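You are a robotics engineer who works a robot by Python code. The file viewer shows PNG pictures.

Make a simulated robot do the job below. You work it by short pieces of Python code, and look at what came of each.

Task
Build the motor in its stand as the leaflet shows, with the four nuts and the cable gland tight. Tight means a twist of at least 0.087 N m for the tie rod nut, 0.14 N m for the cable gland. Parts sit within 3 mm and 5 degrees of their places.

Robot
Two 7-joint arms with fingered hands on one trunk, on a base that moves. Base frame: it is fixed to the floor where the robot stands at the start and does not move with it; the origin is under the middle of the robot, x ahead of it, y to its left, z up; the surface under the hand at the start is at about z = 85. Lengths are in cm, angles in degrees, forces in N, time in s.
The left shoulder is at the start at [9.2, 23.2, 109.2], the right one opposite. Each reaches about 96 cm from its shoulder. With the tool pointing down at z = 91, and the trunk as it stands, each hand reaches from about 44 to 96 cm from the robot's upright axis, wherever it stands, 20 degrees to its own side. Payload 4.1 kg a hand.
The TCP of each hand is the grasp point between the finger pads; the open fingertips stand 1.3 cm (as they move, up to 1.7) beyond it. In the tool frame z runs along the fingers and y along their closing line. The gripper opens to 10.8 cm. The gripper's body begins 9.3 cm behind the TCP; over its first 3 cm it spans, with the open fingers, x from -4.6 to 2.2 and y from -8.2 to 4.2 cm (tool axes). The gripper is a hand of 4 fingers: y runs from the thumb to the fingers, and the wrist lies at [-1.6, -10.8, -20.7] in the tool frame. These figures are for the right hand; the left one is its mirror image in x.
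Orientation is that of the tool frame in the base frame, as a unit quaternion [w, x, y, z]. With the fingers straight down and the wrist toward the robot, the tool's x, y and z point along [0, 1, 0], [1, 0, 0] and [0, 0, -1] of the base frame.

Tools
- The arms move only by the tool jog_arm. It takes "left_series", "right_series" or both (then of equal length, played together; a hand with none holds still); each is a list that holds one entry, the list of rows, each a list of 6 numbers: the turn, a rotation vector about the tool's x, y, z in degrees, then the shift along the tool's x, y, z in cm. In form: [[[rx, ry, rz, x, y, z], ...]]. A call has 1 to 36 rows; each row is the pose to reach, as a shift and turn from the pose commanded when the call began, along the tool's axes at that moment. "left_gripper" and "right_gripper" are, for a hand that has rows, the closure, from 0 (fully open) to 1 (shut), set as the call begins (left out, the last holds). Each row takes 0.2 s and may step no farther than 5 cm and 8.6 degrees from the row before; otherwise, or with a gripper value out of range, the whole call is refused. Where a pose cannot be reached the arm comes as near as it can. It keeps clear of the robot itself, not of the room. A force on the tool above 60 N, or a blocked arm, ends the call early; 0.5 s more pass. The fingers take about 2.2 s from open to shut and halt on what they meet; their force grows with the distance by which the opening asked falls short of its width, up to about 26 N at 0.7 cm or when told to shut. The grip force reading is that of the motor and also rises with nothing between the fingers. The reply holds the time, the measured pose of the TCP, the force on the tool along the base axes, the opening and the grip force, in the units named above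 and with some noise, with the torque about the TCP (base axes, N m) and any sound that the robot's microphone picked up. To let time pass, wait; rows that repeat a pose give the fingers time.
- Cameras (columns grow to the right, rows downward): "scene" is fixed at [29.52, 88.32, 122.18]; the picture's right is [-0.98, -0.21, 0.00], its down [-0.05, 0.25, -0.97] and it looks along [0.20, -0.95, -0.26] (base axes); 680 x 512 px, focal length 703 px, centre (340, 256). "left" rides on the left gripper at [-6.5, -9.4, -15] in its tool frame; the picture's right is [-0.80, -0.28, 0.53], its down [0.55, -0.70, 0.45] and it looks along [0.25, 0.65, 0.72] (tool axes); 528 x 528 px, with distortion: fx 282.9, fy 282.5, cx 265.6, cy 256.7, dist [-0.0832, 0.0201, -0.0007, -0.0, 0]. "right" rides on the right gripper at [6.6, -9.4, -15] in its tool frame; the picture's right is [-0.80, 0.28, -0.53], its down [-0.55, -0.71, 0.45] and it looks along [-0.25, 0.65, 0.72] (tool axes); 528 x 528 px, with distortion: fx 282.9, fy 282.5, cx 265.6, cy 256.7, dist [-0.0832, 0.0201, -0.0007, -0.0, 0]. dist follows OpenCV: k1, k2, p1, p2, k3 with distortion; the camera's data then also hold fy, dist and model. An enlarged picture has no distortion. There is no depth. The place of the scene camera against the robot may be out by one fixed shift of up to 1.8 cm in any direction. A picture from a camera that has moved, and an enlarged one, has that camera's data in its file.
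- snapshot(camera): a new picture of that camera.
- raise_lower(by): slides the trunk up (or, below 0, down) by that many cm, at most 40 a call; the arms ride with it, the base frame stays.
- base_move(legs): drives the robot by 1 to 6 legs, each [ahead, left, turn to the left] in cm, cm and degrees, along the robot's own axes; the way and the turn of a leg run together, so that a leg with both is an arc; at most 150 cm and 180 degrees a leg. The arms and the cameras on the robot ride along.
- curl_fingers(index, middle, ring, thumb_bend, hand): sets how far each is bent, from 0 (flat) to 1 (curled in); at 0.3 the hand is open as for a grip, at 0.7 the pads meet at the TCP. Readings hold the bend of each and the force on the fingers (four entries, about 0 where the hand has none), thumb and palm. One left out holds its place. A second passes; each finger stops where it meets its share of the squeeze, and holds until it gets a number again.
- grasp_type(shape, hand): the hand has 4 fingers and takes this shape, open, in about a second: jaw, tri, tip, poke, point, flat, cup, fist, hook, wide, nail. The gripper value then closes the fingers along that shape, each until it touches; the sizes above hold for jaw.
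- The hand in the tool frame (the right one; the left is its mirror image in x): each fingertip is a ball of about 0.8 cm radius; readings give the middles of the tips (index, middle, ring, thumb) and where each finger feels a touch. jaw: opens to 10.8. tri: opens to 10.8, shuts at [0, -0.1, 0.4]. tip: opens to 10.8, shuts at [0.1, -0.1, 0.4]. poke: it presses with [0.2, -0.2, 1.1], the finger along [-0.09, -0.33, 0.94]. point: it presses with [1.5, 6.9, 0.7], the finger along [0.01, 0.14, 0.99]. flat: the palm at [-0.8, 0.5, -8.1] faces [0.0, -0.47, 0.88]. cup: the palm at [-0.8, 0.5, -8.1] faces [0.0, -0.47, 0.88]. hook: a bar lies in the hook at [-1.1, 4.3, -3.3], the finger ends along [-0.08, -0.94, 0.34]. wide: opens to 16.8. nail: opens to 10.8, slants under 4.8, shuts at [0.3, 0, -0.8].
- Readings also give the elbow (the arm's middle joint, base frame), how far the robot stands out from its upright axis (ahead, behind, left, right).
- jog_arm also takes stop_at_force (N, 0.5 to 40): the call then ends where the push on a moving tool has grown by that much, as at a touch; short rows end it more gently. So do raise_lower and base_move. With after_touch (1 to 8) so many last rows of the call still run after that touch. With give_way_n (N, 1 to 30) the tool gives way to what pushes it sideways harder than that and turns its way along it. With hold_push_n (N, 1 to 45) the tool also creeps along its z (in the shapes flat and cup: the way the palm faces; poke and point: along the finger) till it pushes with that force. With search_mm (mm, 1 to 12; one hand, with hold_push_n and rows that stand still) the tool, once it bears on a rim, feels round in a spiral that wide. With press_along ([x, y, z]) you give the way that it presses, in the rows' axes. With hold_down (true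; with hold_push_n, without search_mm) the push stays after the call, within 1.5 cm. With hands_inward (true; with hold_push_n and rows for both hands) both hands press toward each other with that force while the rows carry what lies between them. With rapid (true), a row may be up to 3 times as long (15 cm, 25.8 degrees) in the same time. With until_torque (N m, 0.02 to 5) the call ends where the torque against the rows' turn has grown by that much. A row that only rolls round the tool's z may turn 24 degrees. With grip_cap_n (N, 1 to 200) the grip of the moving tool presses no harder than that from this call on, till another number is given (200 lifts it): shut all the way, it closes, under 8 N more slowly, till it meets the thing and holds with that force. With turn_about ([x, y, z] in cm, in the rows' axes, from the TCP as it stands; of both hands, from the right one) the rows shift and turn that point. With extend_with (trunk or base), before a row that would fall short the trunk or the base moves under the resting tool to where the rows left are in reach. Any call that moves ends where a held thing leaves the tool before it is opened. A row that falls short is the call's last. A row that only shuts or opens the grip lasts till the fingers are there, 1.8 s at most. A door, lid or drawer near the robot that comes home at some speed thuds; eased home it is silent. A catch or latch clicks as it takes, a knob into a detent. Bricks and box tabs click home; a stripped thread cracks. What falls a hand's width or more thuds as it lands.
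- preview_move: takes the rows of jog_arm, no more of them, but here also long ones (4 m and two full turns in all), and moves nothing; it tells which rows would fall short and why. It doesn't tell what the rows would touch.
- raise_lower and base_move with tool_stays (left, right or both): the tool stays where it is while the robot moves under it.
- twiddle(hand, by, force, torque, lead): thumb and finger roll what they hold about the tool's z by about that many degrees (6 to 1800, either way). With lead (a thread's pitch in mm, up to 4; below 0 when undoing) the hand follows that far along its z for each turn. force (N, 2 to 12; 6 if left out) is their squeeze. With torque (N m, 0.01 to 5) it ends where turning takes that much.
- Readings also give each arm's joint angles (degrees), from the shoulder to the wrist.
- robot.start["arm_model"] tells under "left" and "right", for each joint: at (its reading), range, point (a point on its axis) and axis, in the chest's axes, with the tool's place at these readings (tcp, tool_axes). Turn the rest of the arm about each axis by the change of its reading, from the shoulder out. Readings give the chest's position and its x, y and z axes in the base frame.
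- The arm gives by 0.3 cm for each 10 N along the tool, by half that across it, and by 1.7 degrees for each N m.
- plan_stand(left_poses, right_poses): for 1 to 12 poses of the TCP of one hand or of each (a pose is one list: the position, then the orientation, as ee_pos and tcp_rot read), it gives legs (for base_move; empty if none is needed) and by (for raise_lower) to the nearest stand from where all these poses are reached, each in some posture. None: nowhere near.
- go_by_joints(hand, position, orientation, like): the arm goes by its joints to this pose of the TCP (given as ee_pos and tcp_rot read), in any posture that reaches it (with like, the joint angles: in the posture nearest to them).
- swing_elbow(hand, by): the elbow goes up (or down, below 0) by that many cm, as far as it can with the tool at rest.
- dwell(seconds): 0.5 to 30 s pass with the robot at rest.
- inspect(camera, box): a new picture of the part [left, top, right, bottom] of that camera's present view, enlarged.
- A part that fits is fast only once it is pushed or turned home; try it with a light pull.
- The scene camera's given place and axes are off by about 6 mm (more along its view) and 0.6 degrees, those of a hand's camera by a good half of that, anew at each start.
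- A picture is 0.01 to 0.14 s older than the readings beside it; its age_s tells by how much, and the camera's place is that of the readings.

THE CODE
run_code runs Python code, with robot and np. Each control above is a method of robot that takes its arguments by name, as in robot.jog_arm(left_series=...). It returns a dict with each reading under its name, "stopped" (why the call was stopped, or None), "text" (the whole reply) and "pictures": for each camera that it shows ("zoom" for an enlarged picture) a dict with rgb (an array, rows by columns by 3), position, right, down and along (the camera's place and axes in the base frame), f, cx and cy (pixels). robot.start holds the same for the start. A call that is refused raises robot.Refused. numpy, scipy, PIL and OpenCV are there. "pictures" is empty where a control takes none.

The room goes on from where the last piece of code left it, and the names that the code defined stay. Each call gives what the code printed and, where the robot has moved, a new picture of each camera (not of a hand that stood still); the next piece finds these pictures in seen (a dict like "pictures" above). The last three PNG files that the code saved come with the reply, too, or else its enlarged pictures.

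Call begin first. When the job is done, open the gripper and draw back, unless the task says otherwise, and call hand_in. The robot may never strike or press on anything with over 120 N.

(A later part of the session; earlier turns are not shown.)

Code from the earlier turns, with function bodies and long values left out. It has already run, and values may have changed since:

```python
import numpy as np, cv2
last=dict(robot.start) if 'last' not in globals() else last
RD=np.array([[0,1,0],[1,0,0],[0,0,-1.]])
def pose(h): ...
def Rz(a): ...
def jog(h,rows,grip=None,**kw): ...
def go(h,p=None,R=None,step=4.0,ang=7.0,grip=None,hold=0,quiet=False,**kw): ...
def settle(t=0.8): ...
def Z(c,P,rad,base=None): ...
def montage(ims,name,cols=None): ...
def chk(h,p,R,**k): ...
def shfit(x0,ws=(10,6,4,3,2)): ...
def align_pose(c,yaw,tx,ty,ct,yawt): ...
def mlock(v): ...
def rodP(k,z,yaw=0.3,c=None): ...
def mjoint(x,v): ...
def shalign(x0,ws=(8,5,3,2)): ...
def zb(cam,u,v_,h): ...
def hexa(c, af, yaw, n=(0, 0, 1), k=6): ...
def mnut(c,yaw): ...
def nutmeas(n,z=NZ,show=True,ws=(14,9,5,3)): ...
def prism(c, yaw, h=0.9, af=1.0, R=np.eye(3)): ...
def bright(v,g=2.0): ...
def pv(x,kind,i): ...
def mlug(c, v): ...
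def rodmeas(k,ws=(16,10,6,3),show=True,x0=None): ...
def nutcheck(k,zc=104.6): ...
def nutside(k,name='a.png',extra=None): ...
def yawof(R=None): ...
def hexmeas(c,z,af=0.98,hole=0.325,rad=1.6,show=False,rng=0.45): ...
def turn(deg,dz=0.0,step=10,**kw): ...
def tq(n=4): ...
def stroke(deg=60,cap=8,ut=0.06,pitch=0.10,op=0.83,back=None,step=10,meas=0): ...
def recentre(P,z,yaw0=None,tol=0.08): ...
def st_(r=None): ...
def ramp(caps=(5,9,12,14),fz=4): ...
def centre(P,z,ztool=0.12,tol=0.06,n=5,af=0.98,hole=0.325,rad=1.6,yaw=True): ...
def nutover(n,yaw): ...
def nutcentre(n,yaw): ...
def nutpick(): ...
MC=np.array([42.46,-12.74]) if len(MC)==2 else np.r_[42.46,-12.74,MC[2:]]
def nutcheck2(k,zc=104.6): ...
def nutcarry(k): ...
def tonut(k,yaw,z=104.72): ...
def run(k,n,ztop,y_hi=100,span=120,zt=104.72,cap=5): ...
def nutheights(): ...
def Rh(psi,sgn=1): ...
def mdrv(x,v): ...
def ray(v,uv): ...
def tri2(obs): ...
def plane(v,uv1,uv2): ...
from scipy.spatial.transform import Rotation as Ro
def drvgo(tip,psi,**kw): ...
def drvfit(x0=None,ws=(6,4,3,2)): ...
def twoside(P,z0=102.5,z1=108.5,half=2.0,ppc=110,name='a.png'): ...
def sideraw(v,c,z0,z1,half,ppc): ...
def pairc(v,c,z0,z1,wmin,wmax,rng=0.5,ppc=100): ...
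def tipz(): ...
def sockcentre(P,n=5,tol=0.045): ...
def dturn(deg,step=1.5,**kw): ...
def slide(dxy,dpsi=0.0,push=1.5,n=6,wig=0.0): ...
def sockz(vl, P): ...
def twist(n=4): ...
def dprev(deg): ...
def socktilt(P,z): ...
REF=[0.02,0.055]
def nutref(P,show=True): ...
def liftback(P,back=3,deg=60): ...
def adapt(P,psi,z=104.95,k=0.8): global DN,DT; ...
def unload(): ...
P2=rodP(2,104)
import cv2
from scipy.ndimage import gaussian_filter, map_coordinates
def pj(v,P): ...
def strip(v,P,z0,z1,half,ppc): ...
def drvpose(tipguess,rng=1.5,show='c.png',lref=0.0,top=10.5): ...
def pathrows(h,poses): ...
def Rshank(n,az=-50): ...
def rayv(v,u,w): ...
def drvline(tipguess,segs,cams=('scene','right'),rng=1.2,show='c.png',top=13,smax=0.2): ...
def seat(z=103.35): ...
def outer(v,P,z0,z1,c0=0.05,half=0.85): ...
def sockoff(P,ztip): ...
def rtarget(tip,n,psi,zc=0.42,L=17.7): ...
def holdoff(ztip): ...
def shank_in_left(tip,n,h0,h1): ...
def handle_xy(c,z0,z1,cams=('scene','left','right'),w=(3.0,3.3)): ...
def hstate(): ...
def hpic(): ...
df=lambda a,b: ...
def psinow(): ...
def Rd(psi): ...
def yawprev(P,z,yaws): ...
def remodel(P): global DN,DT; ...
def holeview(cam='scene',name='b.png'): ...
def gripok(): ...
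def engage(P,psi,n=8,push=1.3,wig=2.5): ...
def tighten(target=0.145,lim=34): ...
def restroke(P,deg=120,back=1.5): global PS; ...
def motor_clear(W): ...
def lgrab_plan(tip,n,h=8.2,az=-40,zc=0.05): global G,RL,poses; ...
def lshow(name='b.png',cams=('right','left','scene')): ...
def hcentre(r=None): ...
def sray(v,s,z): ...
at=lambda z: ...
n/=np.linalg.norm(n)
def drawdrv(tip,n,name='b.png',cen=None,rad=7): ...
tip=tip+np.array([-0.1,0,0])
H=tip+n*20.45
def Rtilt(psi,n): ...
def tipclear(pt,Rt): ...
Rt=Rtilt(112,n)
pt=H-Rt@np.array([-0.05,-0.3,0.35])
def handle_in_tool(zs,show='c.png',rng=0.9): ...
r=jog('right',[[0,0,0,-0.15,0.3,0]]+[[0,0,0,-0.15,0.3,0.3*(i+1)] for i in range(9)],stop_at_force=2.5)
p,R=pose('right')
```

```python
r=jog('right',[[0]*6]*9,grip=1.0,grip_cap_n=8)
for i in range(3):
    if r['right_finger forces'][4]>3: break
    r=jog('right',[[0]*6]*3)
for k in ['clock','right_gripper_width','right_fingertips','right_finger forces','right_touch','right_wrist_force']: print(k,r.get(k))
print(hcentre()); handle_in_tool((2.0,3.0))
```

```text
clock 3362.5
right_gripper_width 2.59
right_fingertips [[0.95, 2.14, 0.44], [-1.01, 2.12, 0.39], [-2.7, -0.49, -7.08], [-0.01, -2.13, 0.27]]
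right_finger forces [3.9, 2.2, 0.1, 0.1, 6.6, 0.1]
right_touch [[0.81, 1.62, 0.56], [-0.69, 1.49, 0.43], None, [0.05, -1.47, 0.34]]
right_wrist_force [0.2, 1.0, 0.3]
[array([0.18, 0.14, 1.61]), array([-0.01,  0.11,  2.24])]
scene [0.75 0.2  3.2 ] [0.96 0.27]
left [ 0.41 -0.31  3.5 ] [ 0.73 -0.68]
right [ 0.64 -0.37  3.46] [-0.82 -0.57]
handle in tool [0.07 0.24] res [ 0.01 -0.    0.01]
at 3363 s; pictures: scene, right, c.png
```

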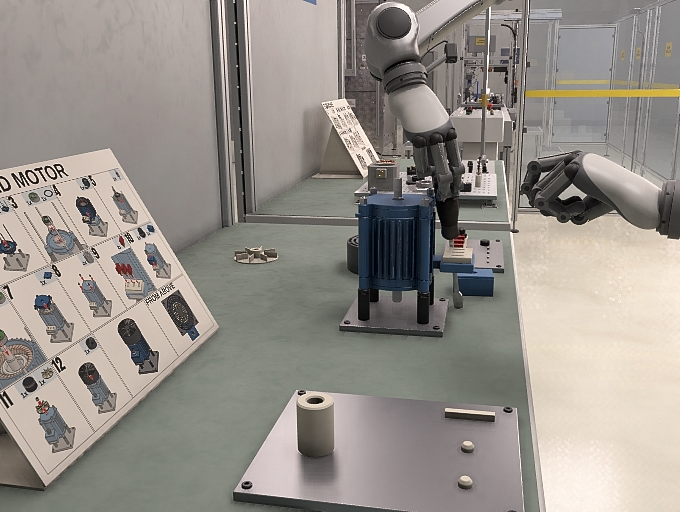

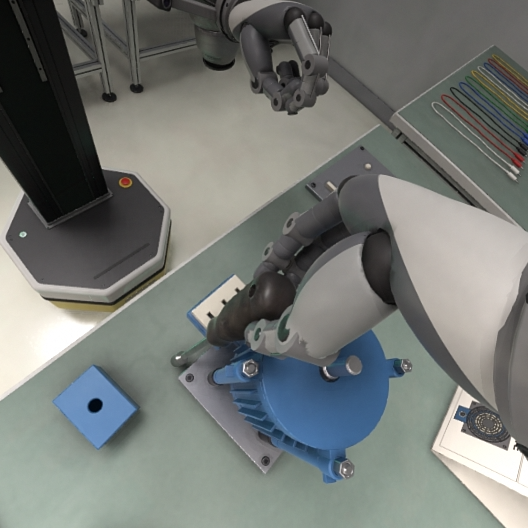

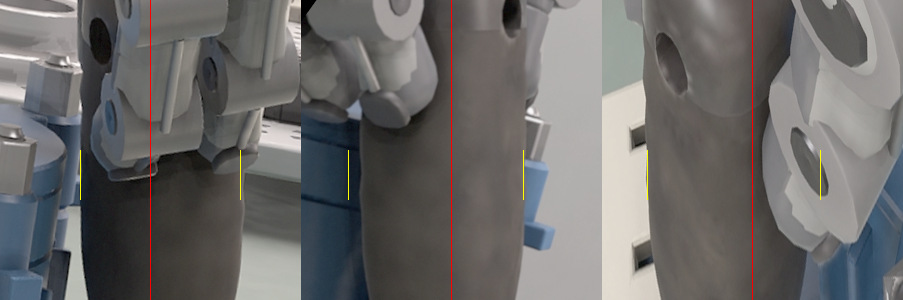

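```python
p,R=pose('right'); DT=R.T@(tip+[0,0,0.0]-p); DN=np.array([0.08,0.12,0.35])-DT; DN/=np.linalg.norm(DN); print(DT,DN)
r=jog('right',pathrows('right',[(p+np.array([-0.15,-0.3,0.3])*k,R) for k in (1,2,3)]),grip_cap_n=11,stop_at_force=4); print(r['stopped'],r['right_wrist_force'],r['right_touch'])
if not r['stopped']:
    p,R=pose('right'); t0=p+R@DT; Re=Rd(125); rv=Ro.from_matrix(R.T@Re).as_rotvec(); ps=[]
    for i in range(1,7):
        Rn=R@Ro.from_rotvec(rv*i/6).as_matrix(); ps.append((t0+np.array([0,0,0.3*i])-Rn@DT,Rn))
    t1=t0+[0,0,1.8]; ps+=[(t1+np.array([0,0,z])-Re@DT,Re) for z in np.linspace(1.5,106.2-t1[2],9)]
    r=jog('right',pathrows('right',ps)); print(r['stopped'],r['right_wrist_force'],r['right_finger forces'],r['right_touch'],hcentre())
    drvgo([P2[0],P2[1],105.5],143,step=1.2,ang=4,quiet=True); settle(0.5); print(last['clock'],last['right_finger forces'],hcentre())
    twoside(P2,z0=102.5,z1=110.5,half=2.5,ppc=85)
```

```text
[-0.06 -0.14 20.68] [ 0.01  0.01 -1.  ]
None [-0.3, -0.5, -1.1] [[0.91, 1.48, 0.46], [-0.54, 1.45, 0.35], None, [0.0, -1.4, 0.44]]
None [0.3, -0.1, -1.9] [5.9, 4.1, 0.1, 0.0, 8.8, 0.0] [[0.87, 1.49, 0.51], [-0.75, 1.43, 0.56], None, [-0.02, -1.56, 0.45]] [array([0.11, 0.06, 1.62]), array([0.05, 0.03, 2.15])]
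3369.5 [6.5, 3.7, 0.0, 0.0, 8.6, 0.0] [array([0.19, 0.08, 1.62]), array([0.08, 0.03, 2.15])]
at 3369 s; pictures: scene, right, a.png
```

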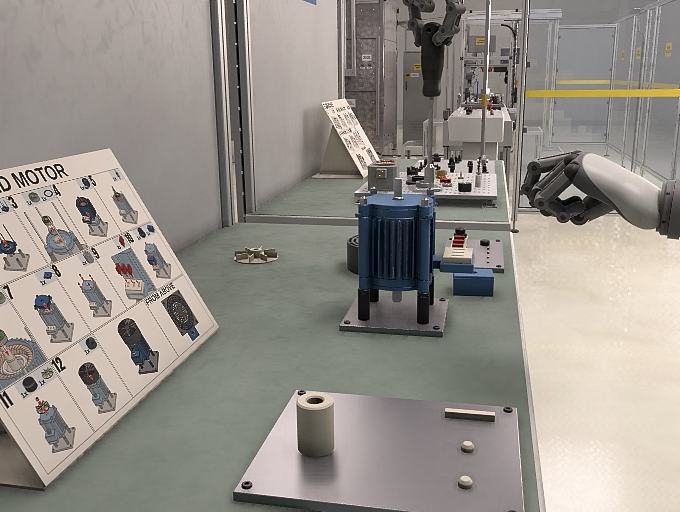

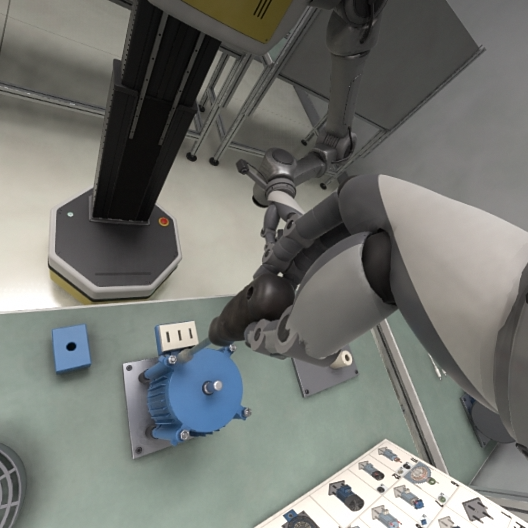

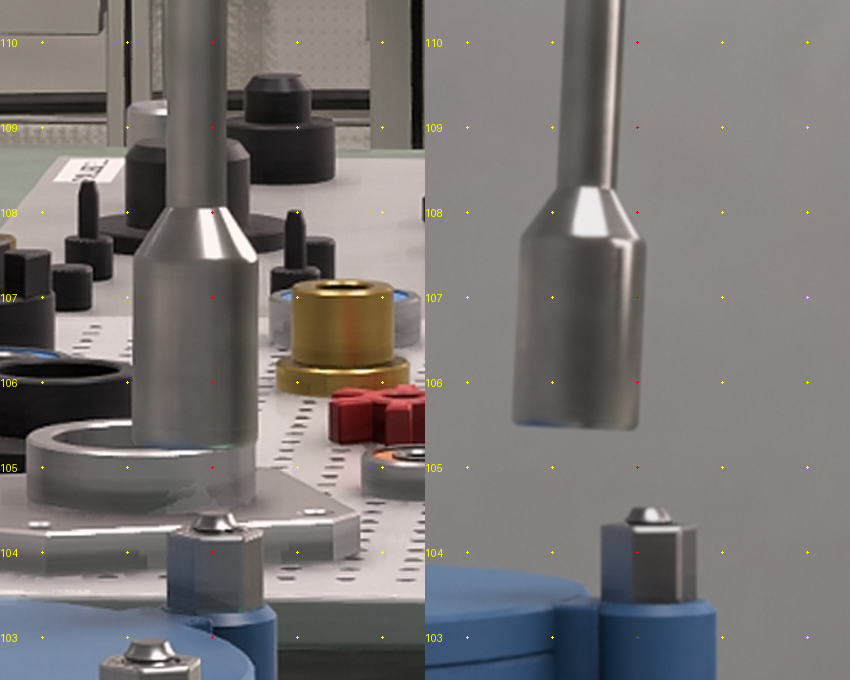

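```python
def remodel(P,d=None):
    global DT,DN
    p,R=pose('right'); g=p+R@DT; d0=sockoff(P,g[2]+0.15); d=d0 if d is None else d
    tip,n=drvpose([P[0]+d[0],P[1]+d[1],g[2]+0.15],lref=REF[1],rng=0.35); tip[2]-=0.15
    dt=R.T@(tip-p); dn=R.T@n; ax=dt-dn*(dt[2]-0.35)/dn[2]; hc=hcentre()[0]; print('tip',tip,n*100,'DT',dt,'DN',dn*100,'axis at grip',ax,'touch centre',hc)
    if np.linalg.norm(ax[:2]-hc[:2])<0.6: DT,DN=dt,dn; return True
    print('NOT UPDATED'); return False
def sockoff(P,ztip):
    vs,vl=twoside(P); s,ws,e1=pairc(vs,P,ztip+0.35,ztip+1.7,1.46,1.52)
    s2,ws2,e2=pairc(vl,P,ztip+0.5,ztip+1.85,1.44,1.52,rng=1.2); w1=0
    if ztip>103.9:
        o=outer(vl,P,103.62,min(104.05,ztip-0.08),c0=REF[1])
        if o: REF[1],w1=o[0]-0.008,o[1]
    d=np.linalg.solve([e1[:2],e2[:2]],[s-REF[0],s2-REF[1]]); print('scene %.2f-%.2f left %.2f-%.2f (%.2f)'%(s,REF[0],s2,REF[1],w1),d,'tipz %.2f'%ztip); return d
DT=DT+np.array([0,0,0.25]); REF[1]=0.13
if remodel(P2):
    drvgo([P2[0],P2[1],104.7],143,step=0.3,ang=1.5,quiet=True); settle(0.5); sockoff(P2,tipz()+0.15); print(last['clock'],last['right_finger forces'],hcentre())
```

```text
scene -0.22-0.02 left -0.68-0.12 (1.12) [0.18 0.82] tipz 105.57
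scene [6.12 0.01 0.01]
left [4.09 0.09 0.05]
tip [ 38.32 -16.26 105.42] [-0.35 -5.22 99.86] DT [-0.75  0.49 20.94] DN [  4.37  -1.98 -99.88] axis at grip [0.15 0.08 0.35] touch centre [0.19 0.08 1.62]
scene 0.48-0.02 left 0.28-0.11 (1.12) [-0.47  0.07] tipz 104.86
3371.8 [6.1, 3.2, 0.1, 0.0, 8.1, 0.0] [array([ 0.26, -0.02,  1.62]), array([-0.  ,  0.01,  2.13])]
at 3372 s; pictures: scene, right, c.png, a.png
```

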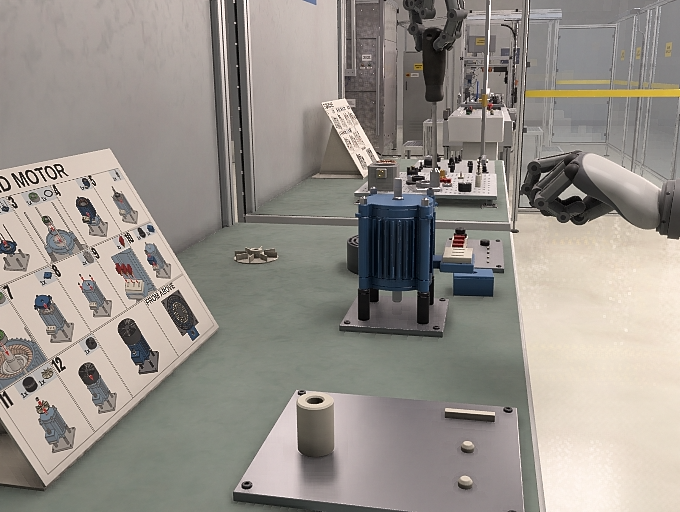

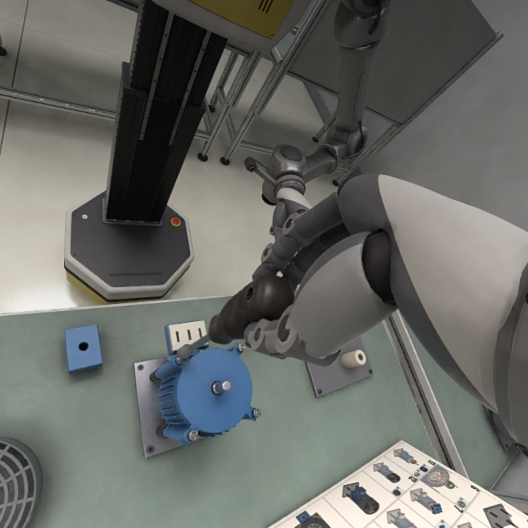

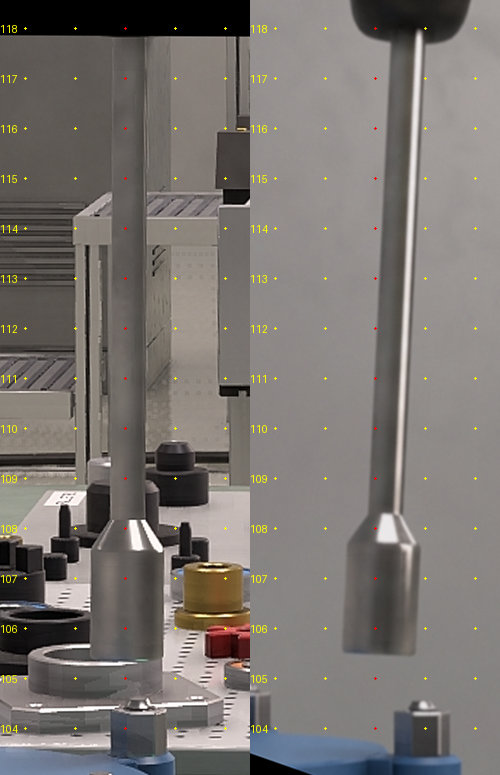

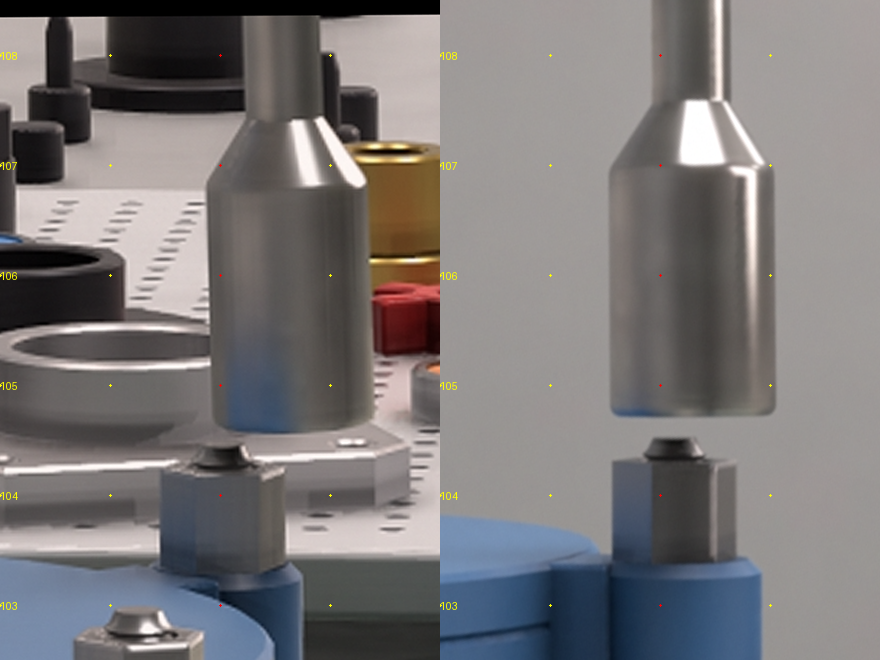

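```python
p,R=pose('right'); print('model tip',p+R@DT,R@DN*100,P2,last['right_touch'],last['right_fingertips'])
old=(DT.copy(),DN.copy()); remodel(P2,d=np.array([-0.63,0.13]))
```

```text
model tip [ 38.09 -17.01 104.71] [  0.04  -0.13 100.  ] [ 38.13 -17.12 104.  ] [[0.9, 1.46, 0.52], [-0.63, 1.33, 0.38], None, [0.01, -1.62, 0.6]] [[0.96, 1.92, 0.43], [-0.86, 1.97, 0.47], [-2.7, -0.49, -7.08], [-0.04, -2.12, 0.32]]
scene 0.48-0.02 left 0.28-0.11 (1.12) [-0.46  0.06] tipz 104.86
scene [ 7.58  0.03 -0.03]
left [ 4.33  0.07 -0.01]
tip [ 37.49 -16.92 104.71] [ 3.07 -0.78 99.95] DT [-0.46  1.02 20.94] DN [  3.08  -4.8  -99.84] axis at grip [0.17 0.03 0.35] touch centre [ 0.26 -0.02  1.62]
at 3372 s; pictures: a.png, c.png
```

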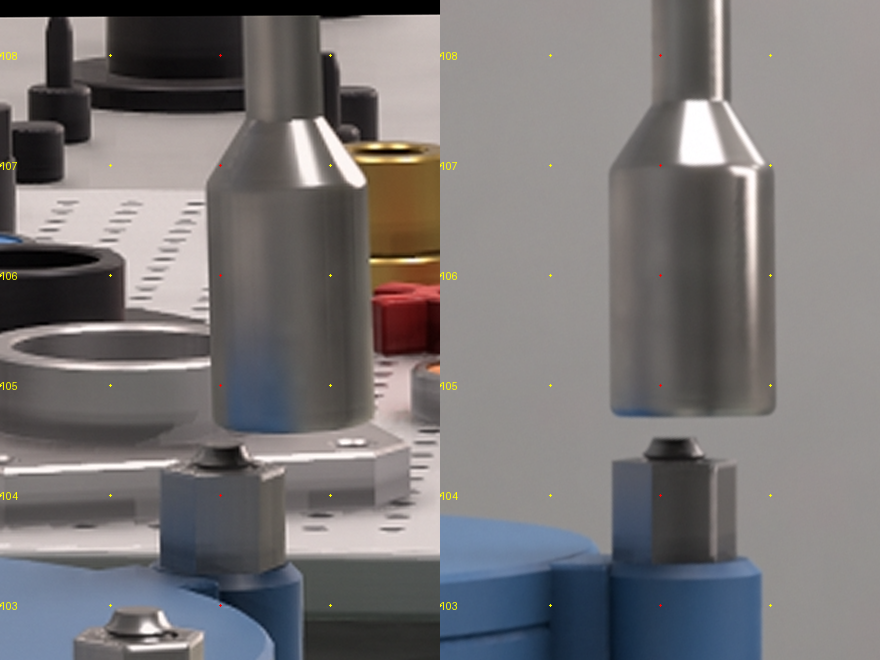

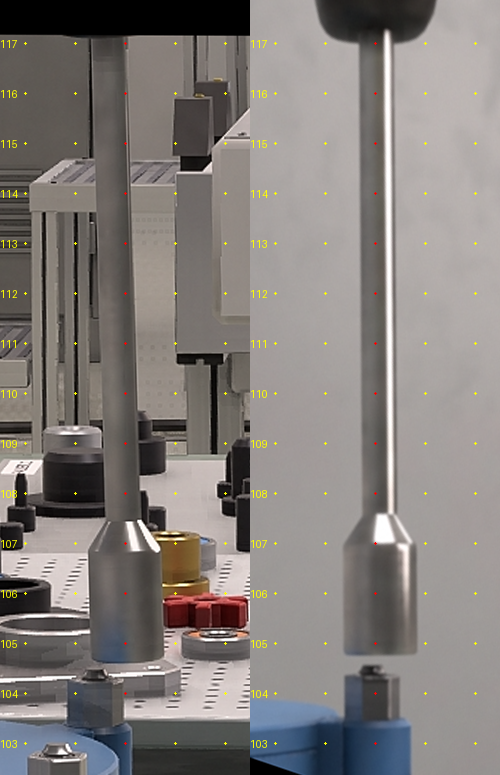

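```python
settle(2.0); print(last['right_touch'],last['right_finger forces']); remodel(P2,d=np.array([-0.75,0.2]))
```

```text
[[0.86, 1.45, 0.53], [-0.52, 1.41, 0.53], None, [-0.06, -1.63, 0.56]] [6.6, 3.2, 0.0, 0.0, 8.1, 0.0]
scene 0.50-0.02 left 0.51-0.12 (1.13) [-0.47 -0.18] tipz 104.86
scene [ 7.23  0.03 -0.04]
left [ 4.17  0.34 -0.01]
tip [ 37.4  -17.17 104.71] [ 3.64 -0.41 99.93] DT [-0.22  0.95 20.95] DN [  2.44  -5.04 -99.84] axis at grip [ 0.29 -0.09  0.35] touch centre [ 0.21 -0.03  1.62]
at 3374 s; pictures: scene, a.png, c.png
```

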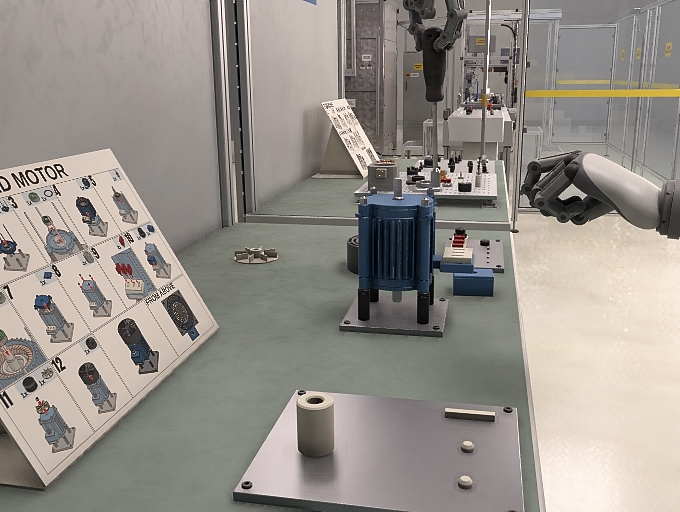

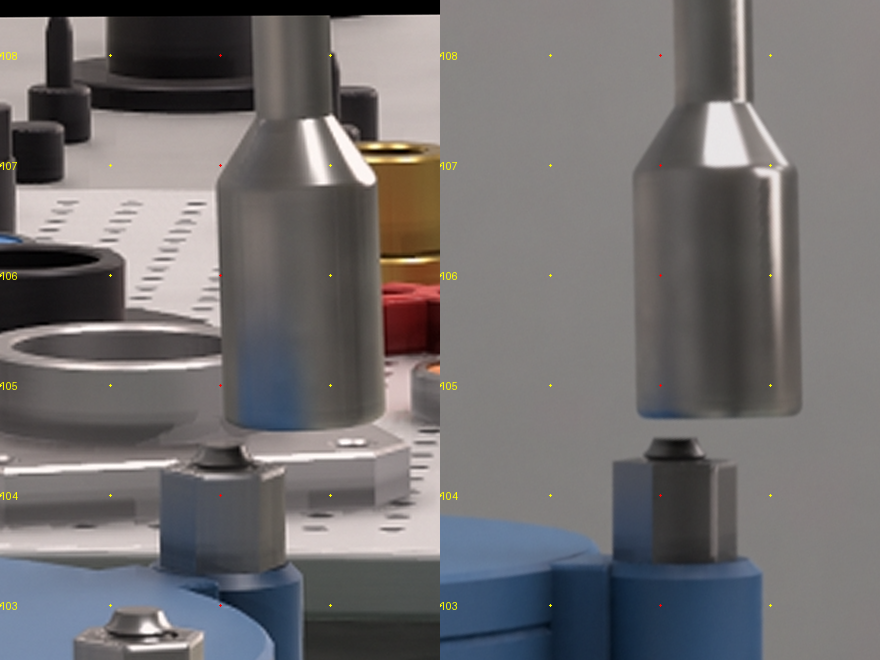

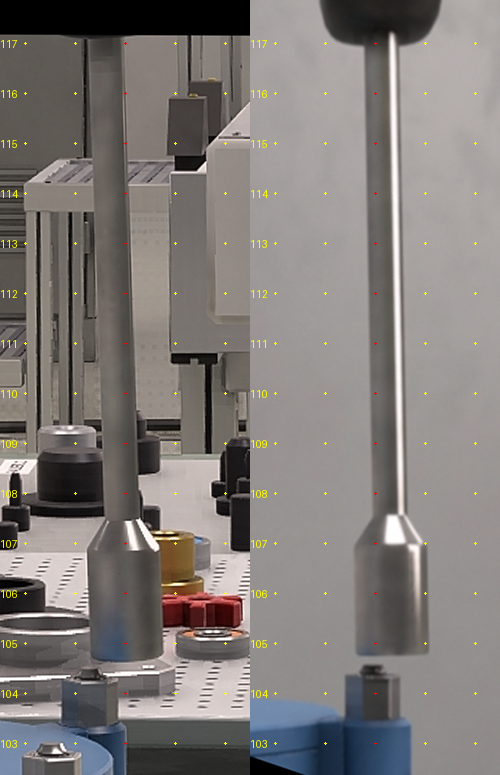

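```python
DT=DT+np.array([0.12,0,0])
drvgo([P2[0],P2[1],104.5],145,step=0.4,ang=1.5,quiet=True)
def gripok():
    t=last['right_touch']; f=last['right_finger forces']
    ok=t[0] is not None and t[3] is not None and f[4]>4 and t[1] is not None and abs(hcentre()[0][0])<0.75
    if not ok: print('GRIP?',t,f)
    return ok
def engage(P,psi,n=8,push=1.3,wig=2.5):
    for i in range(n):
        z=tipz(); d=sockoff(P,z+0.15)
        if z<103.85: return True
        if np.linalg.norm(d)>0.45 or not gripok(): print('stop'); return False
        r=slide(-d*0.9,dpsi=psinow()-psi,wig=wig if np.linalg.norm(d)<0.07 else 0,push=push); print('   psi %.1f tipz %.2f'%(psinow(),tipz()),r['right_wrist_force'],r['stopped'],hcentre()[0])
    return tipz()<103.85
print(engage(P2,145,n=4)); sockoff(P2,tipz()+0.15); print(last['clock'],last['right_finger forces'],last['right_touch'])
```

```text
scene 0.31-0.02 left -0.01-0.12 (1.12) [-0.31  0.32] tipz 104.74
stop
False
scene 0.31-0.02 left -0.01-0.12 (1.12) [-0.31  0.32] tipz 104.74
3374.7 [6.1, 3.6, 0.0, 0.1, 7.7, 0.1] [[0.89, 1.54, 0.51], [-0.63, 1.38, 0.32], None, [-0.04, -1.61, 0.61]]
at 3375 s; pictures: scene, a.png
```

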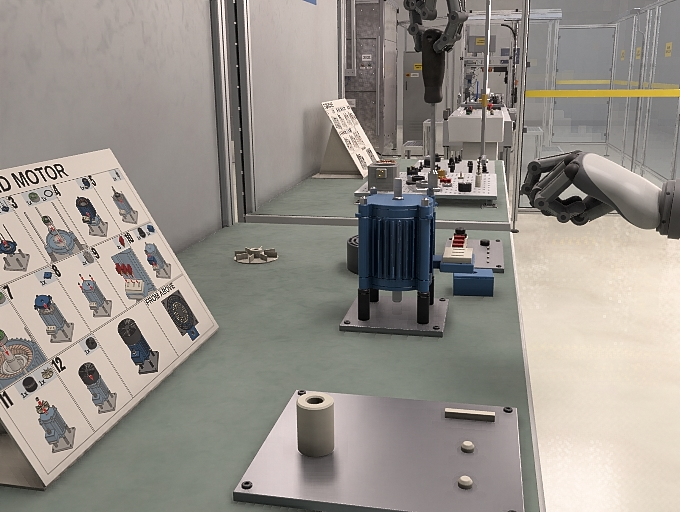

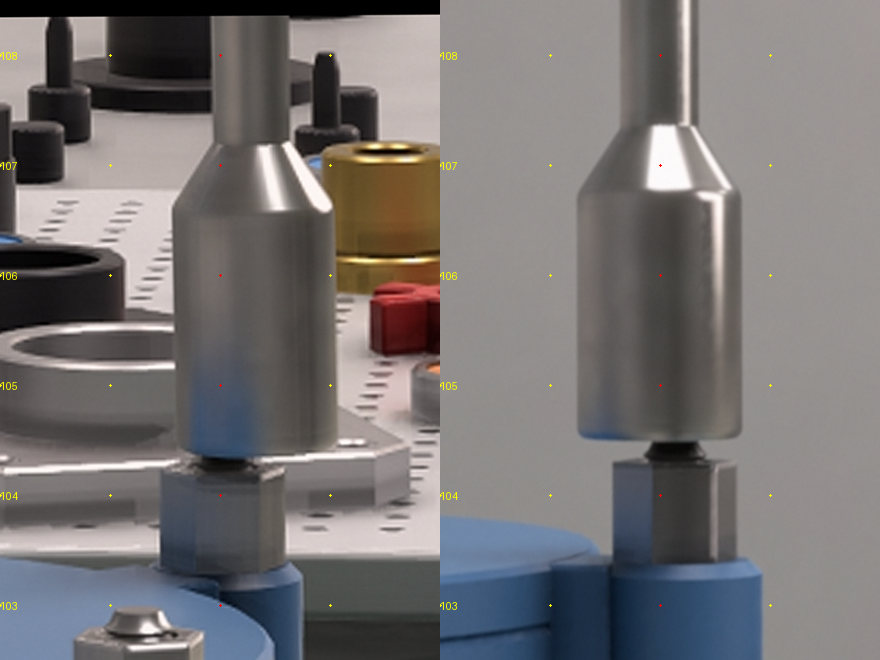

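```python
DT=DT+np.array([0,0,0.2])
def engage(P,psi,n=8,push=1.3,wig=2.5):
    for i in range(n):
        z=tipz(); d=sockoff(P,z+0.15)
        if z<103.8: return True
        if np.linalg.norm(d)>0.55 or not gripok(): print('stop'); return False
        r=slide(-d*0.85,dpsi=psinow()-psi,wig=wig if np.linalg.norm(d)<0.07 else 0,push=push); print('   psi %.1f tipz %.2f'%(psinow(),tipz()),r['right_wrist_force'],r['stopped'],hcentre()[0])
    return tipz()<103.8
print(engage(P2,146,n=4)); sockoff(P2,tipz()+0.15); print(last['clock'],last['right_finger forces'],last['right_touch'])
```

```text
scene 0.32-0.02 left -0.01-0.12 (1.12) [-0.33  0.33] tipz 104.54
Traceback (most recent call last):
  File "code325", line 9, in <module>
    print(engage(P2,146,n=4)); sockoff(P2,tipz()+0.15); print(last['clock'],last['right_finger forces'],last['right_touch'])
          ~~~~~~^^^^^^^^^^^^
  File "code325", line 7, in engage
    r=slide(-d*0.85,dpsi=psinow()-psi,wig=wig if np.linalg.norm(d)<0.07 else 0,push=push); print('   psi %.1f tipz %.2f'%(psinow(),tipz()),r['right_wrist_force'],r['stopped'],hcentre()[0])
                                                                                                                                                                               ~~~~~~~^^
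  File "code312", line 2, in hcentre
    r=r or last; t=r['right_touch']; P_=np.array([t[0][:2],t[1][:2],t[3][:2]]); f=r['right_fingertips']; Fp=np.array([f[0][:2],f[1][:2],f[3][:2]]); out=[]
                                                           ~~~~^^^^
TypeError: 'NoneType' object is not subscriptable
at 3377 s; pictures: scene, right, a.png
```

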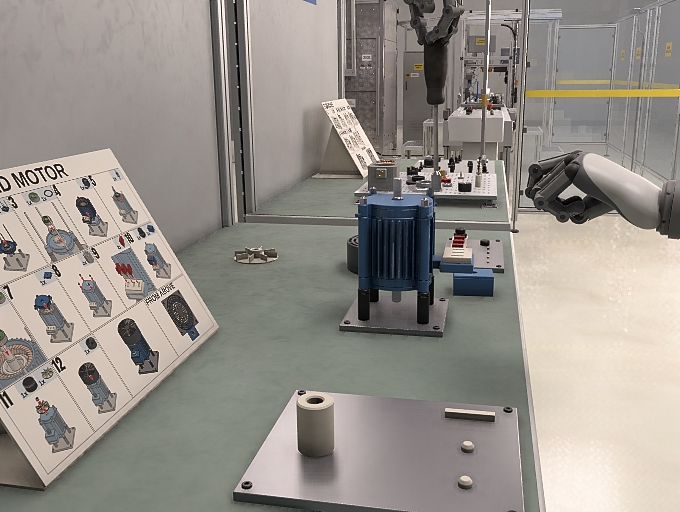

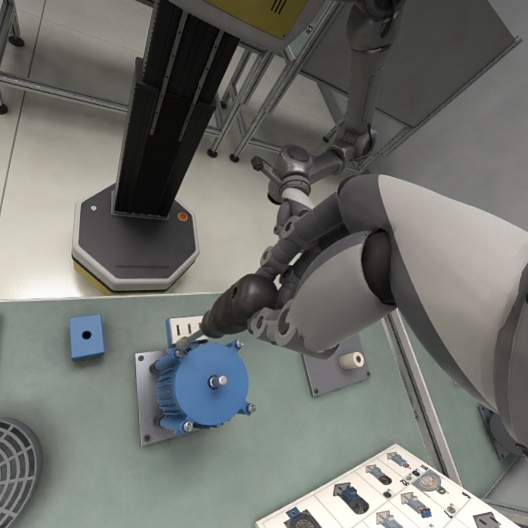

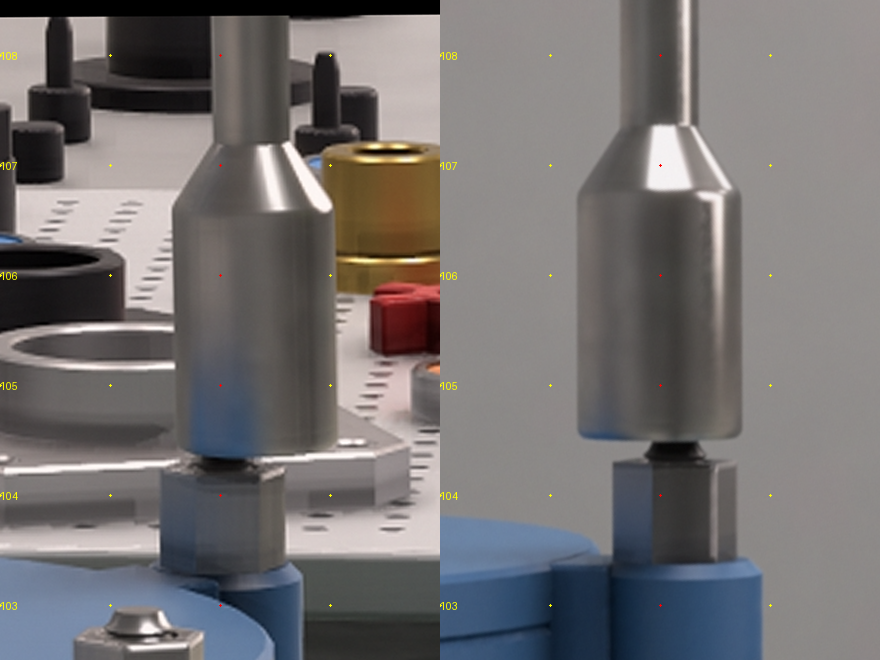

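```python
for k in ['clock','stopped','right_ee_pos','right_gripper_width','right_grip_force','right_bend','right_finger forces','right_fingertips','right_touch','right_wrist_force']: print(k,last.get(k))
twoside(P2)
p,R=pose('right'); montage([Z(cam,p,5)['rgb'] for cam in ('scene','left','right')],'b.png',3)
```

```text
clock 3376.6
stopped None
right_ee_pos [38.57, -16.99, 126.48]
right_gripper_width 1.52
right_grip_force 11.6
right_bend [0.63, 0.71, 1.0, 0.65]
right_finger forces [3.8, 0.0, 0.0, 0.0, 3.5, 0.1]
right_fingertips [[1.03, 1.65, 0.39], [-1.06, 0.97, 0.0], [-2.7, -0.49, -7.08], [-0.01, -1.14, 0.21]]
right_touch [[0.87, 1.49, 0.4], None, None, [0.12, -0.88, 0.23]]
right_wrist_force [0.4, 0.2, 1.8]
at 3377 s; pictures: a.png, b.png
```

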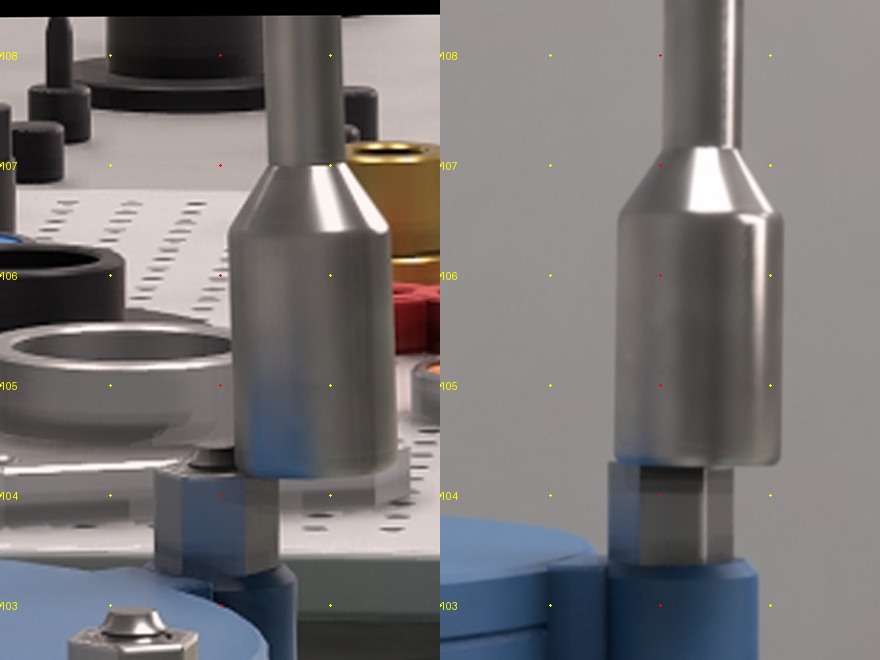

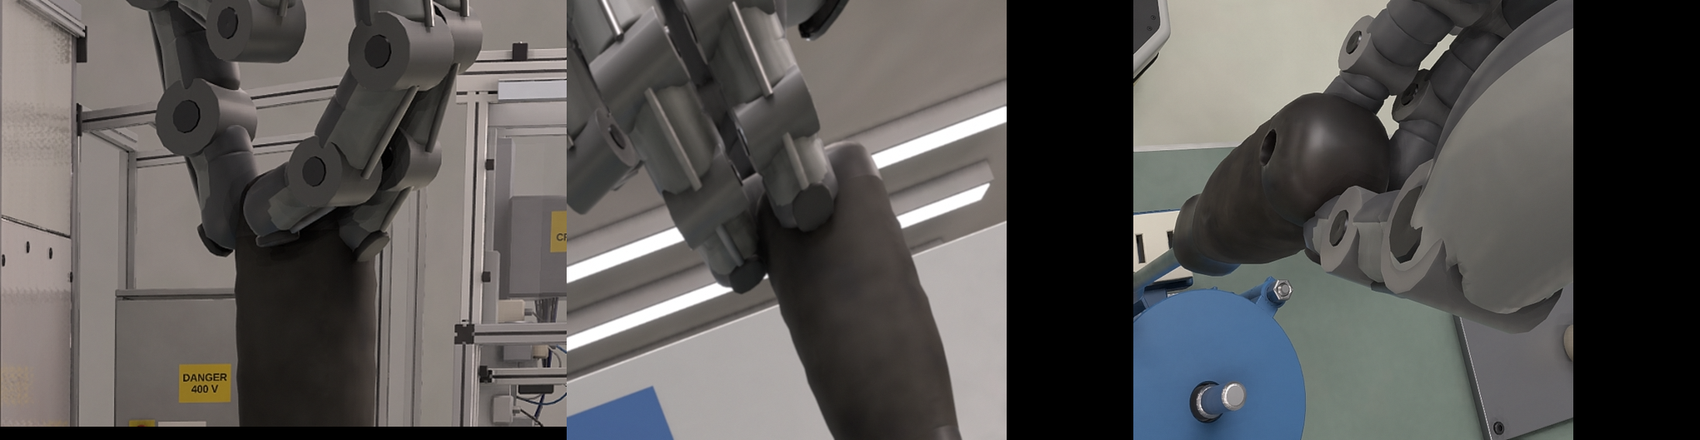

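```python
p,R=pose('right'); S=np.array([37.75,-17.1,104.27]); u=np.array([0.54,0.84,0]); axq=np.cross([0,0,1],u); ps=[]
for a_ in (1.2,3.0,4.8,6.3):
    Q=Ro.from_rotvec(axq*np.radians(a_)).as_matrix(); ps.append((S+Q@(p-S),Q@R))
r=jog('right',pathrows('right',ps),grip_cap_n=6)
for k in ['clock','stopped','right_ee_pos','right_gripper_width','right_grip_force','right_bend','right_finger forces','right_fingertips','right_touch','right_wrist_force']: print(k,r.get(k))
twoside(P2)
p,R=pose('right'); montage([Z(cam,p,5)['rgb'] for cam in ('scene','left','right')],'b.png',3)
```

```text
clock 3378.3
stopped None
right_ee_pos [39.76, -14.81, 125.98]
right_gripper_width 0.74
right_grip_force 4.5
right_bend [0.64, 0.7, 0.95, 0.67]
right_finger forces [2.9, 0.1, 0.1, 0.1, 1.5, 0.0]
right_fingertips [[0.92, 1.58, 0.46], [-1.0, 0.68, 0.43], [-2.73, -0.77, -5.99], [-0.01, -1.57, 0.42]]
right_touch [[0.78, 1.4, 0.72], None, None, [0.14, -1.07, 0.4]]
right_wrist_force [0.1, 0.7, 3.0]
at 3378 s; pictures: scene, right, a.png, b.png
```

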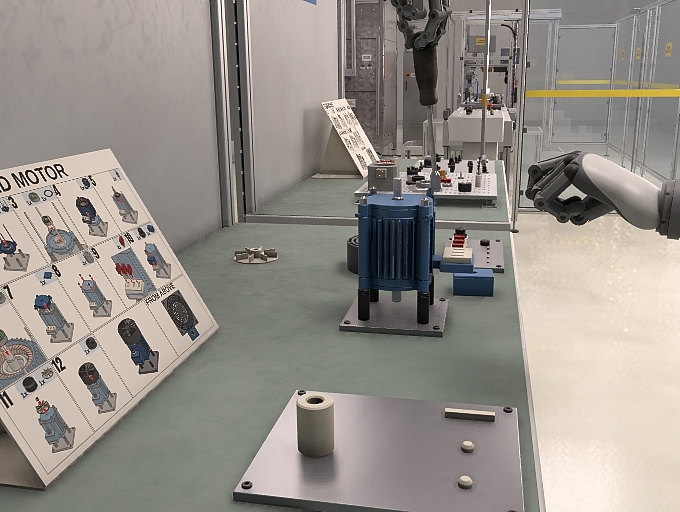

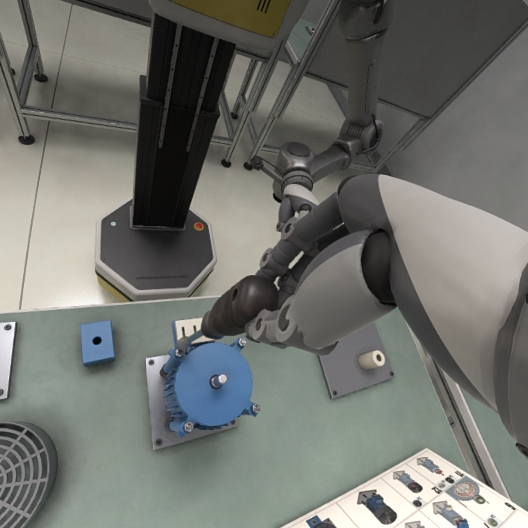

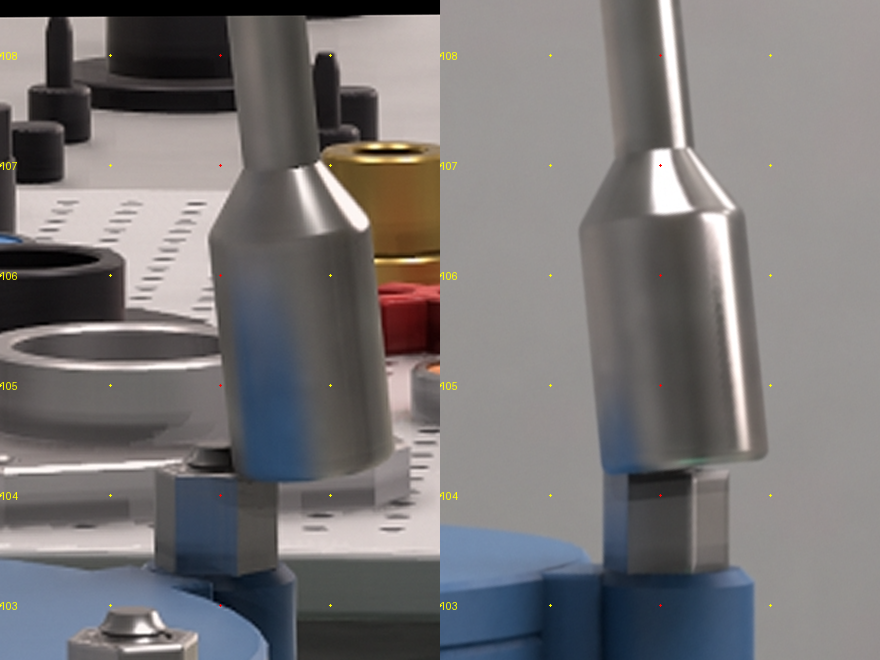

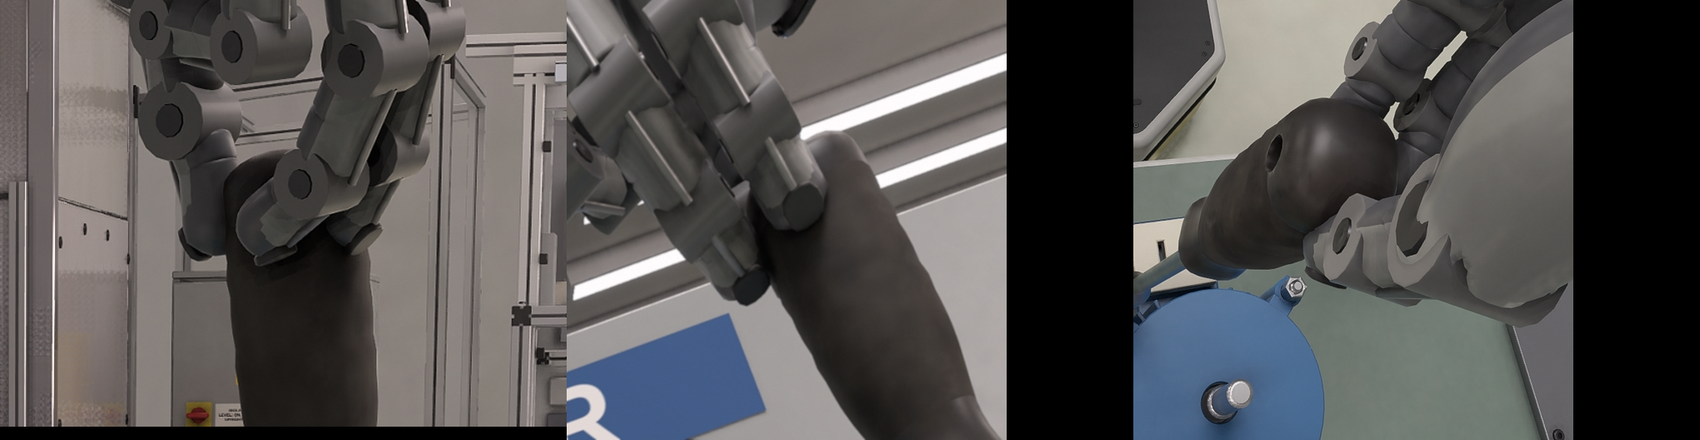

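```python
p,R=pose('right'); xy=handle_in_tool((2.2,3.4),rng=1.6)
tip,n=drvpose([37.25,-17.2,104.3],lref=0.05,rng=0.4,show='d.png'); dt=R.T@(tip-p); dn=R.T@n
print(tip,n,dt,dn,'axis at grip',dt-dn*(dt[2]-0.35)/dn[2],'top',dt+dn*22.9)
```

```text
scene [0.79 0.75 3.3 ] [0.65 0.76]
left [0.9  0.73 3.1 ] [ 1.   -0.09]
right [ 0.7  -1.39  2.98] [-0.81 -0.58]
handle in tool [0.89 0.28] res [0.27 0.1  0.33]
scene [ 6.37 -0.05 -0.11]
left [ 4.58 -0.29 -0.1 ]
[ 37.3  -16.83 104.3 ] [0.11 0.06 0.99] [-0.04  2.08 21.81] [ 0.04 -0.11 -0.99] axis at grip [ 0.72 -0.27  0.35] top [ 0.76 -0.42 -0.94]
at 3378 s; pictures: c.png, d.png
```

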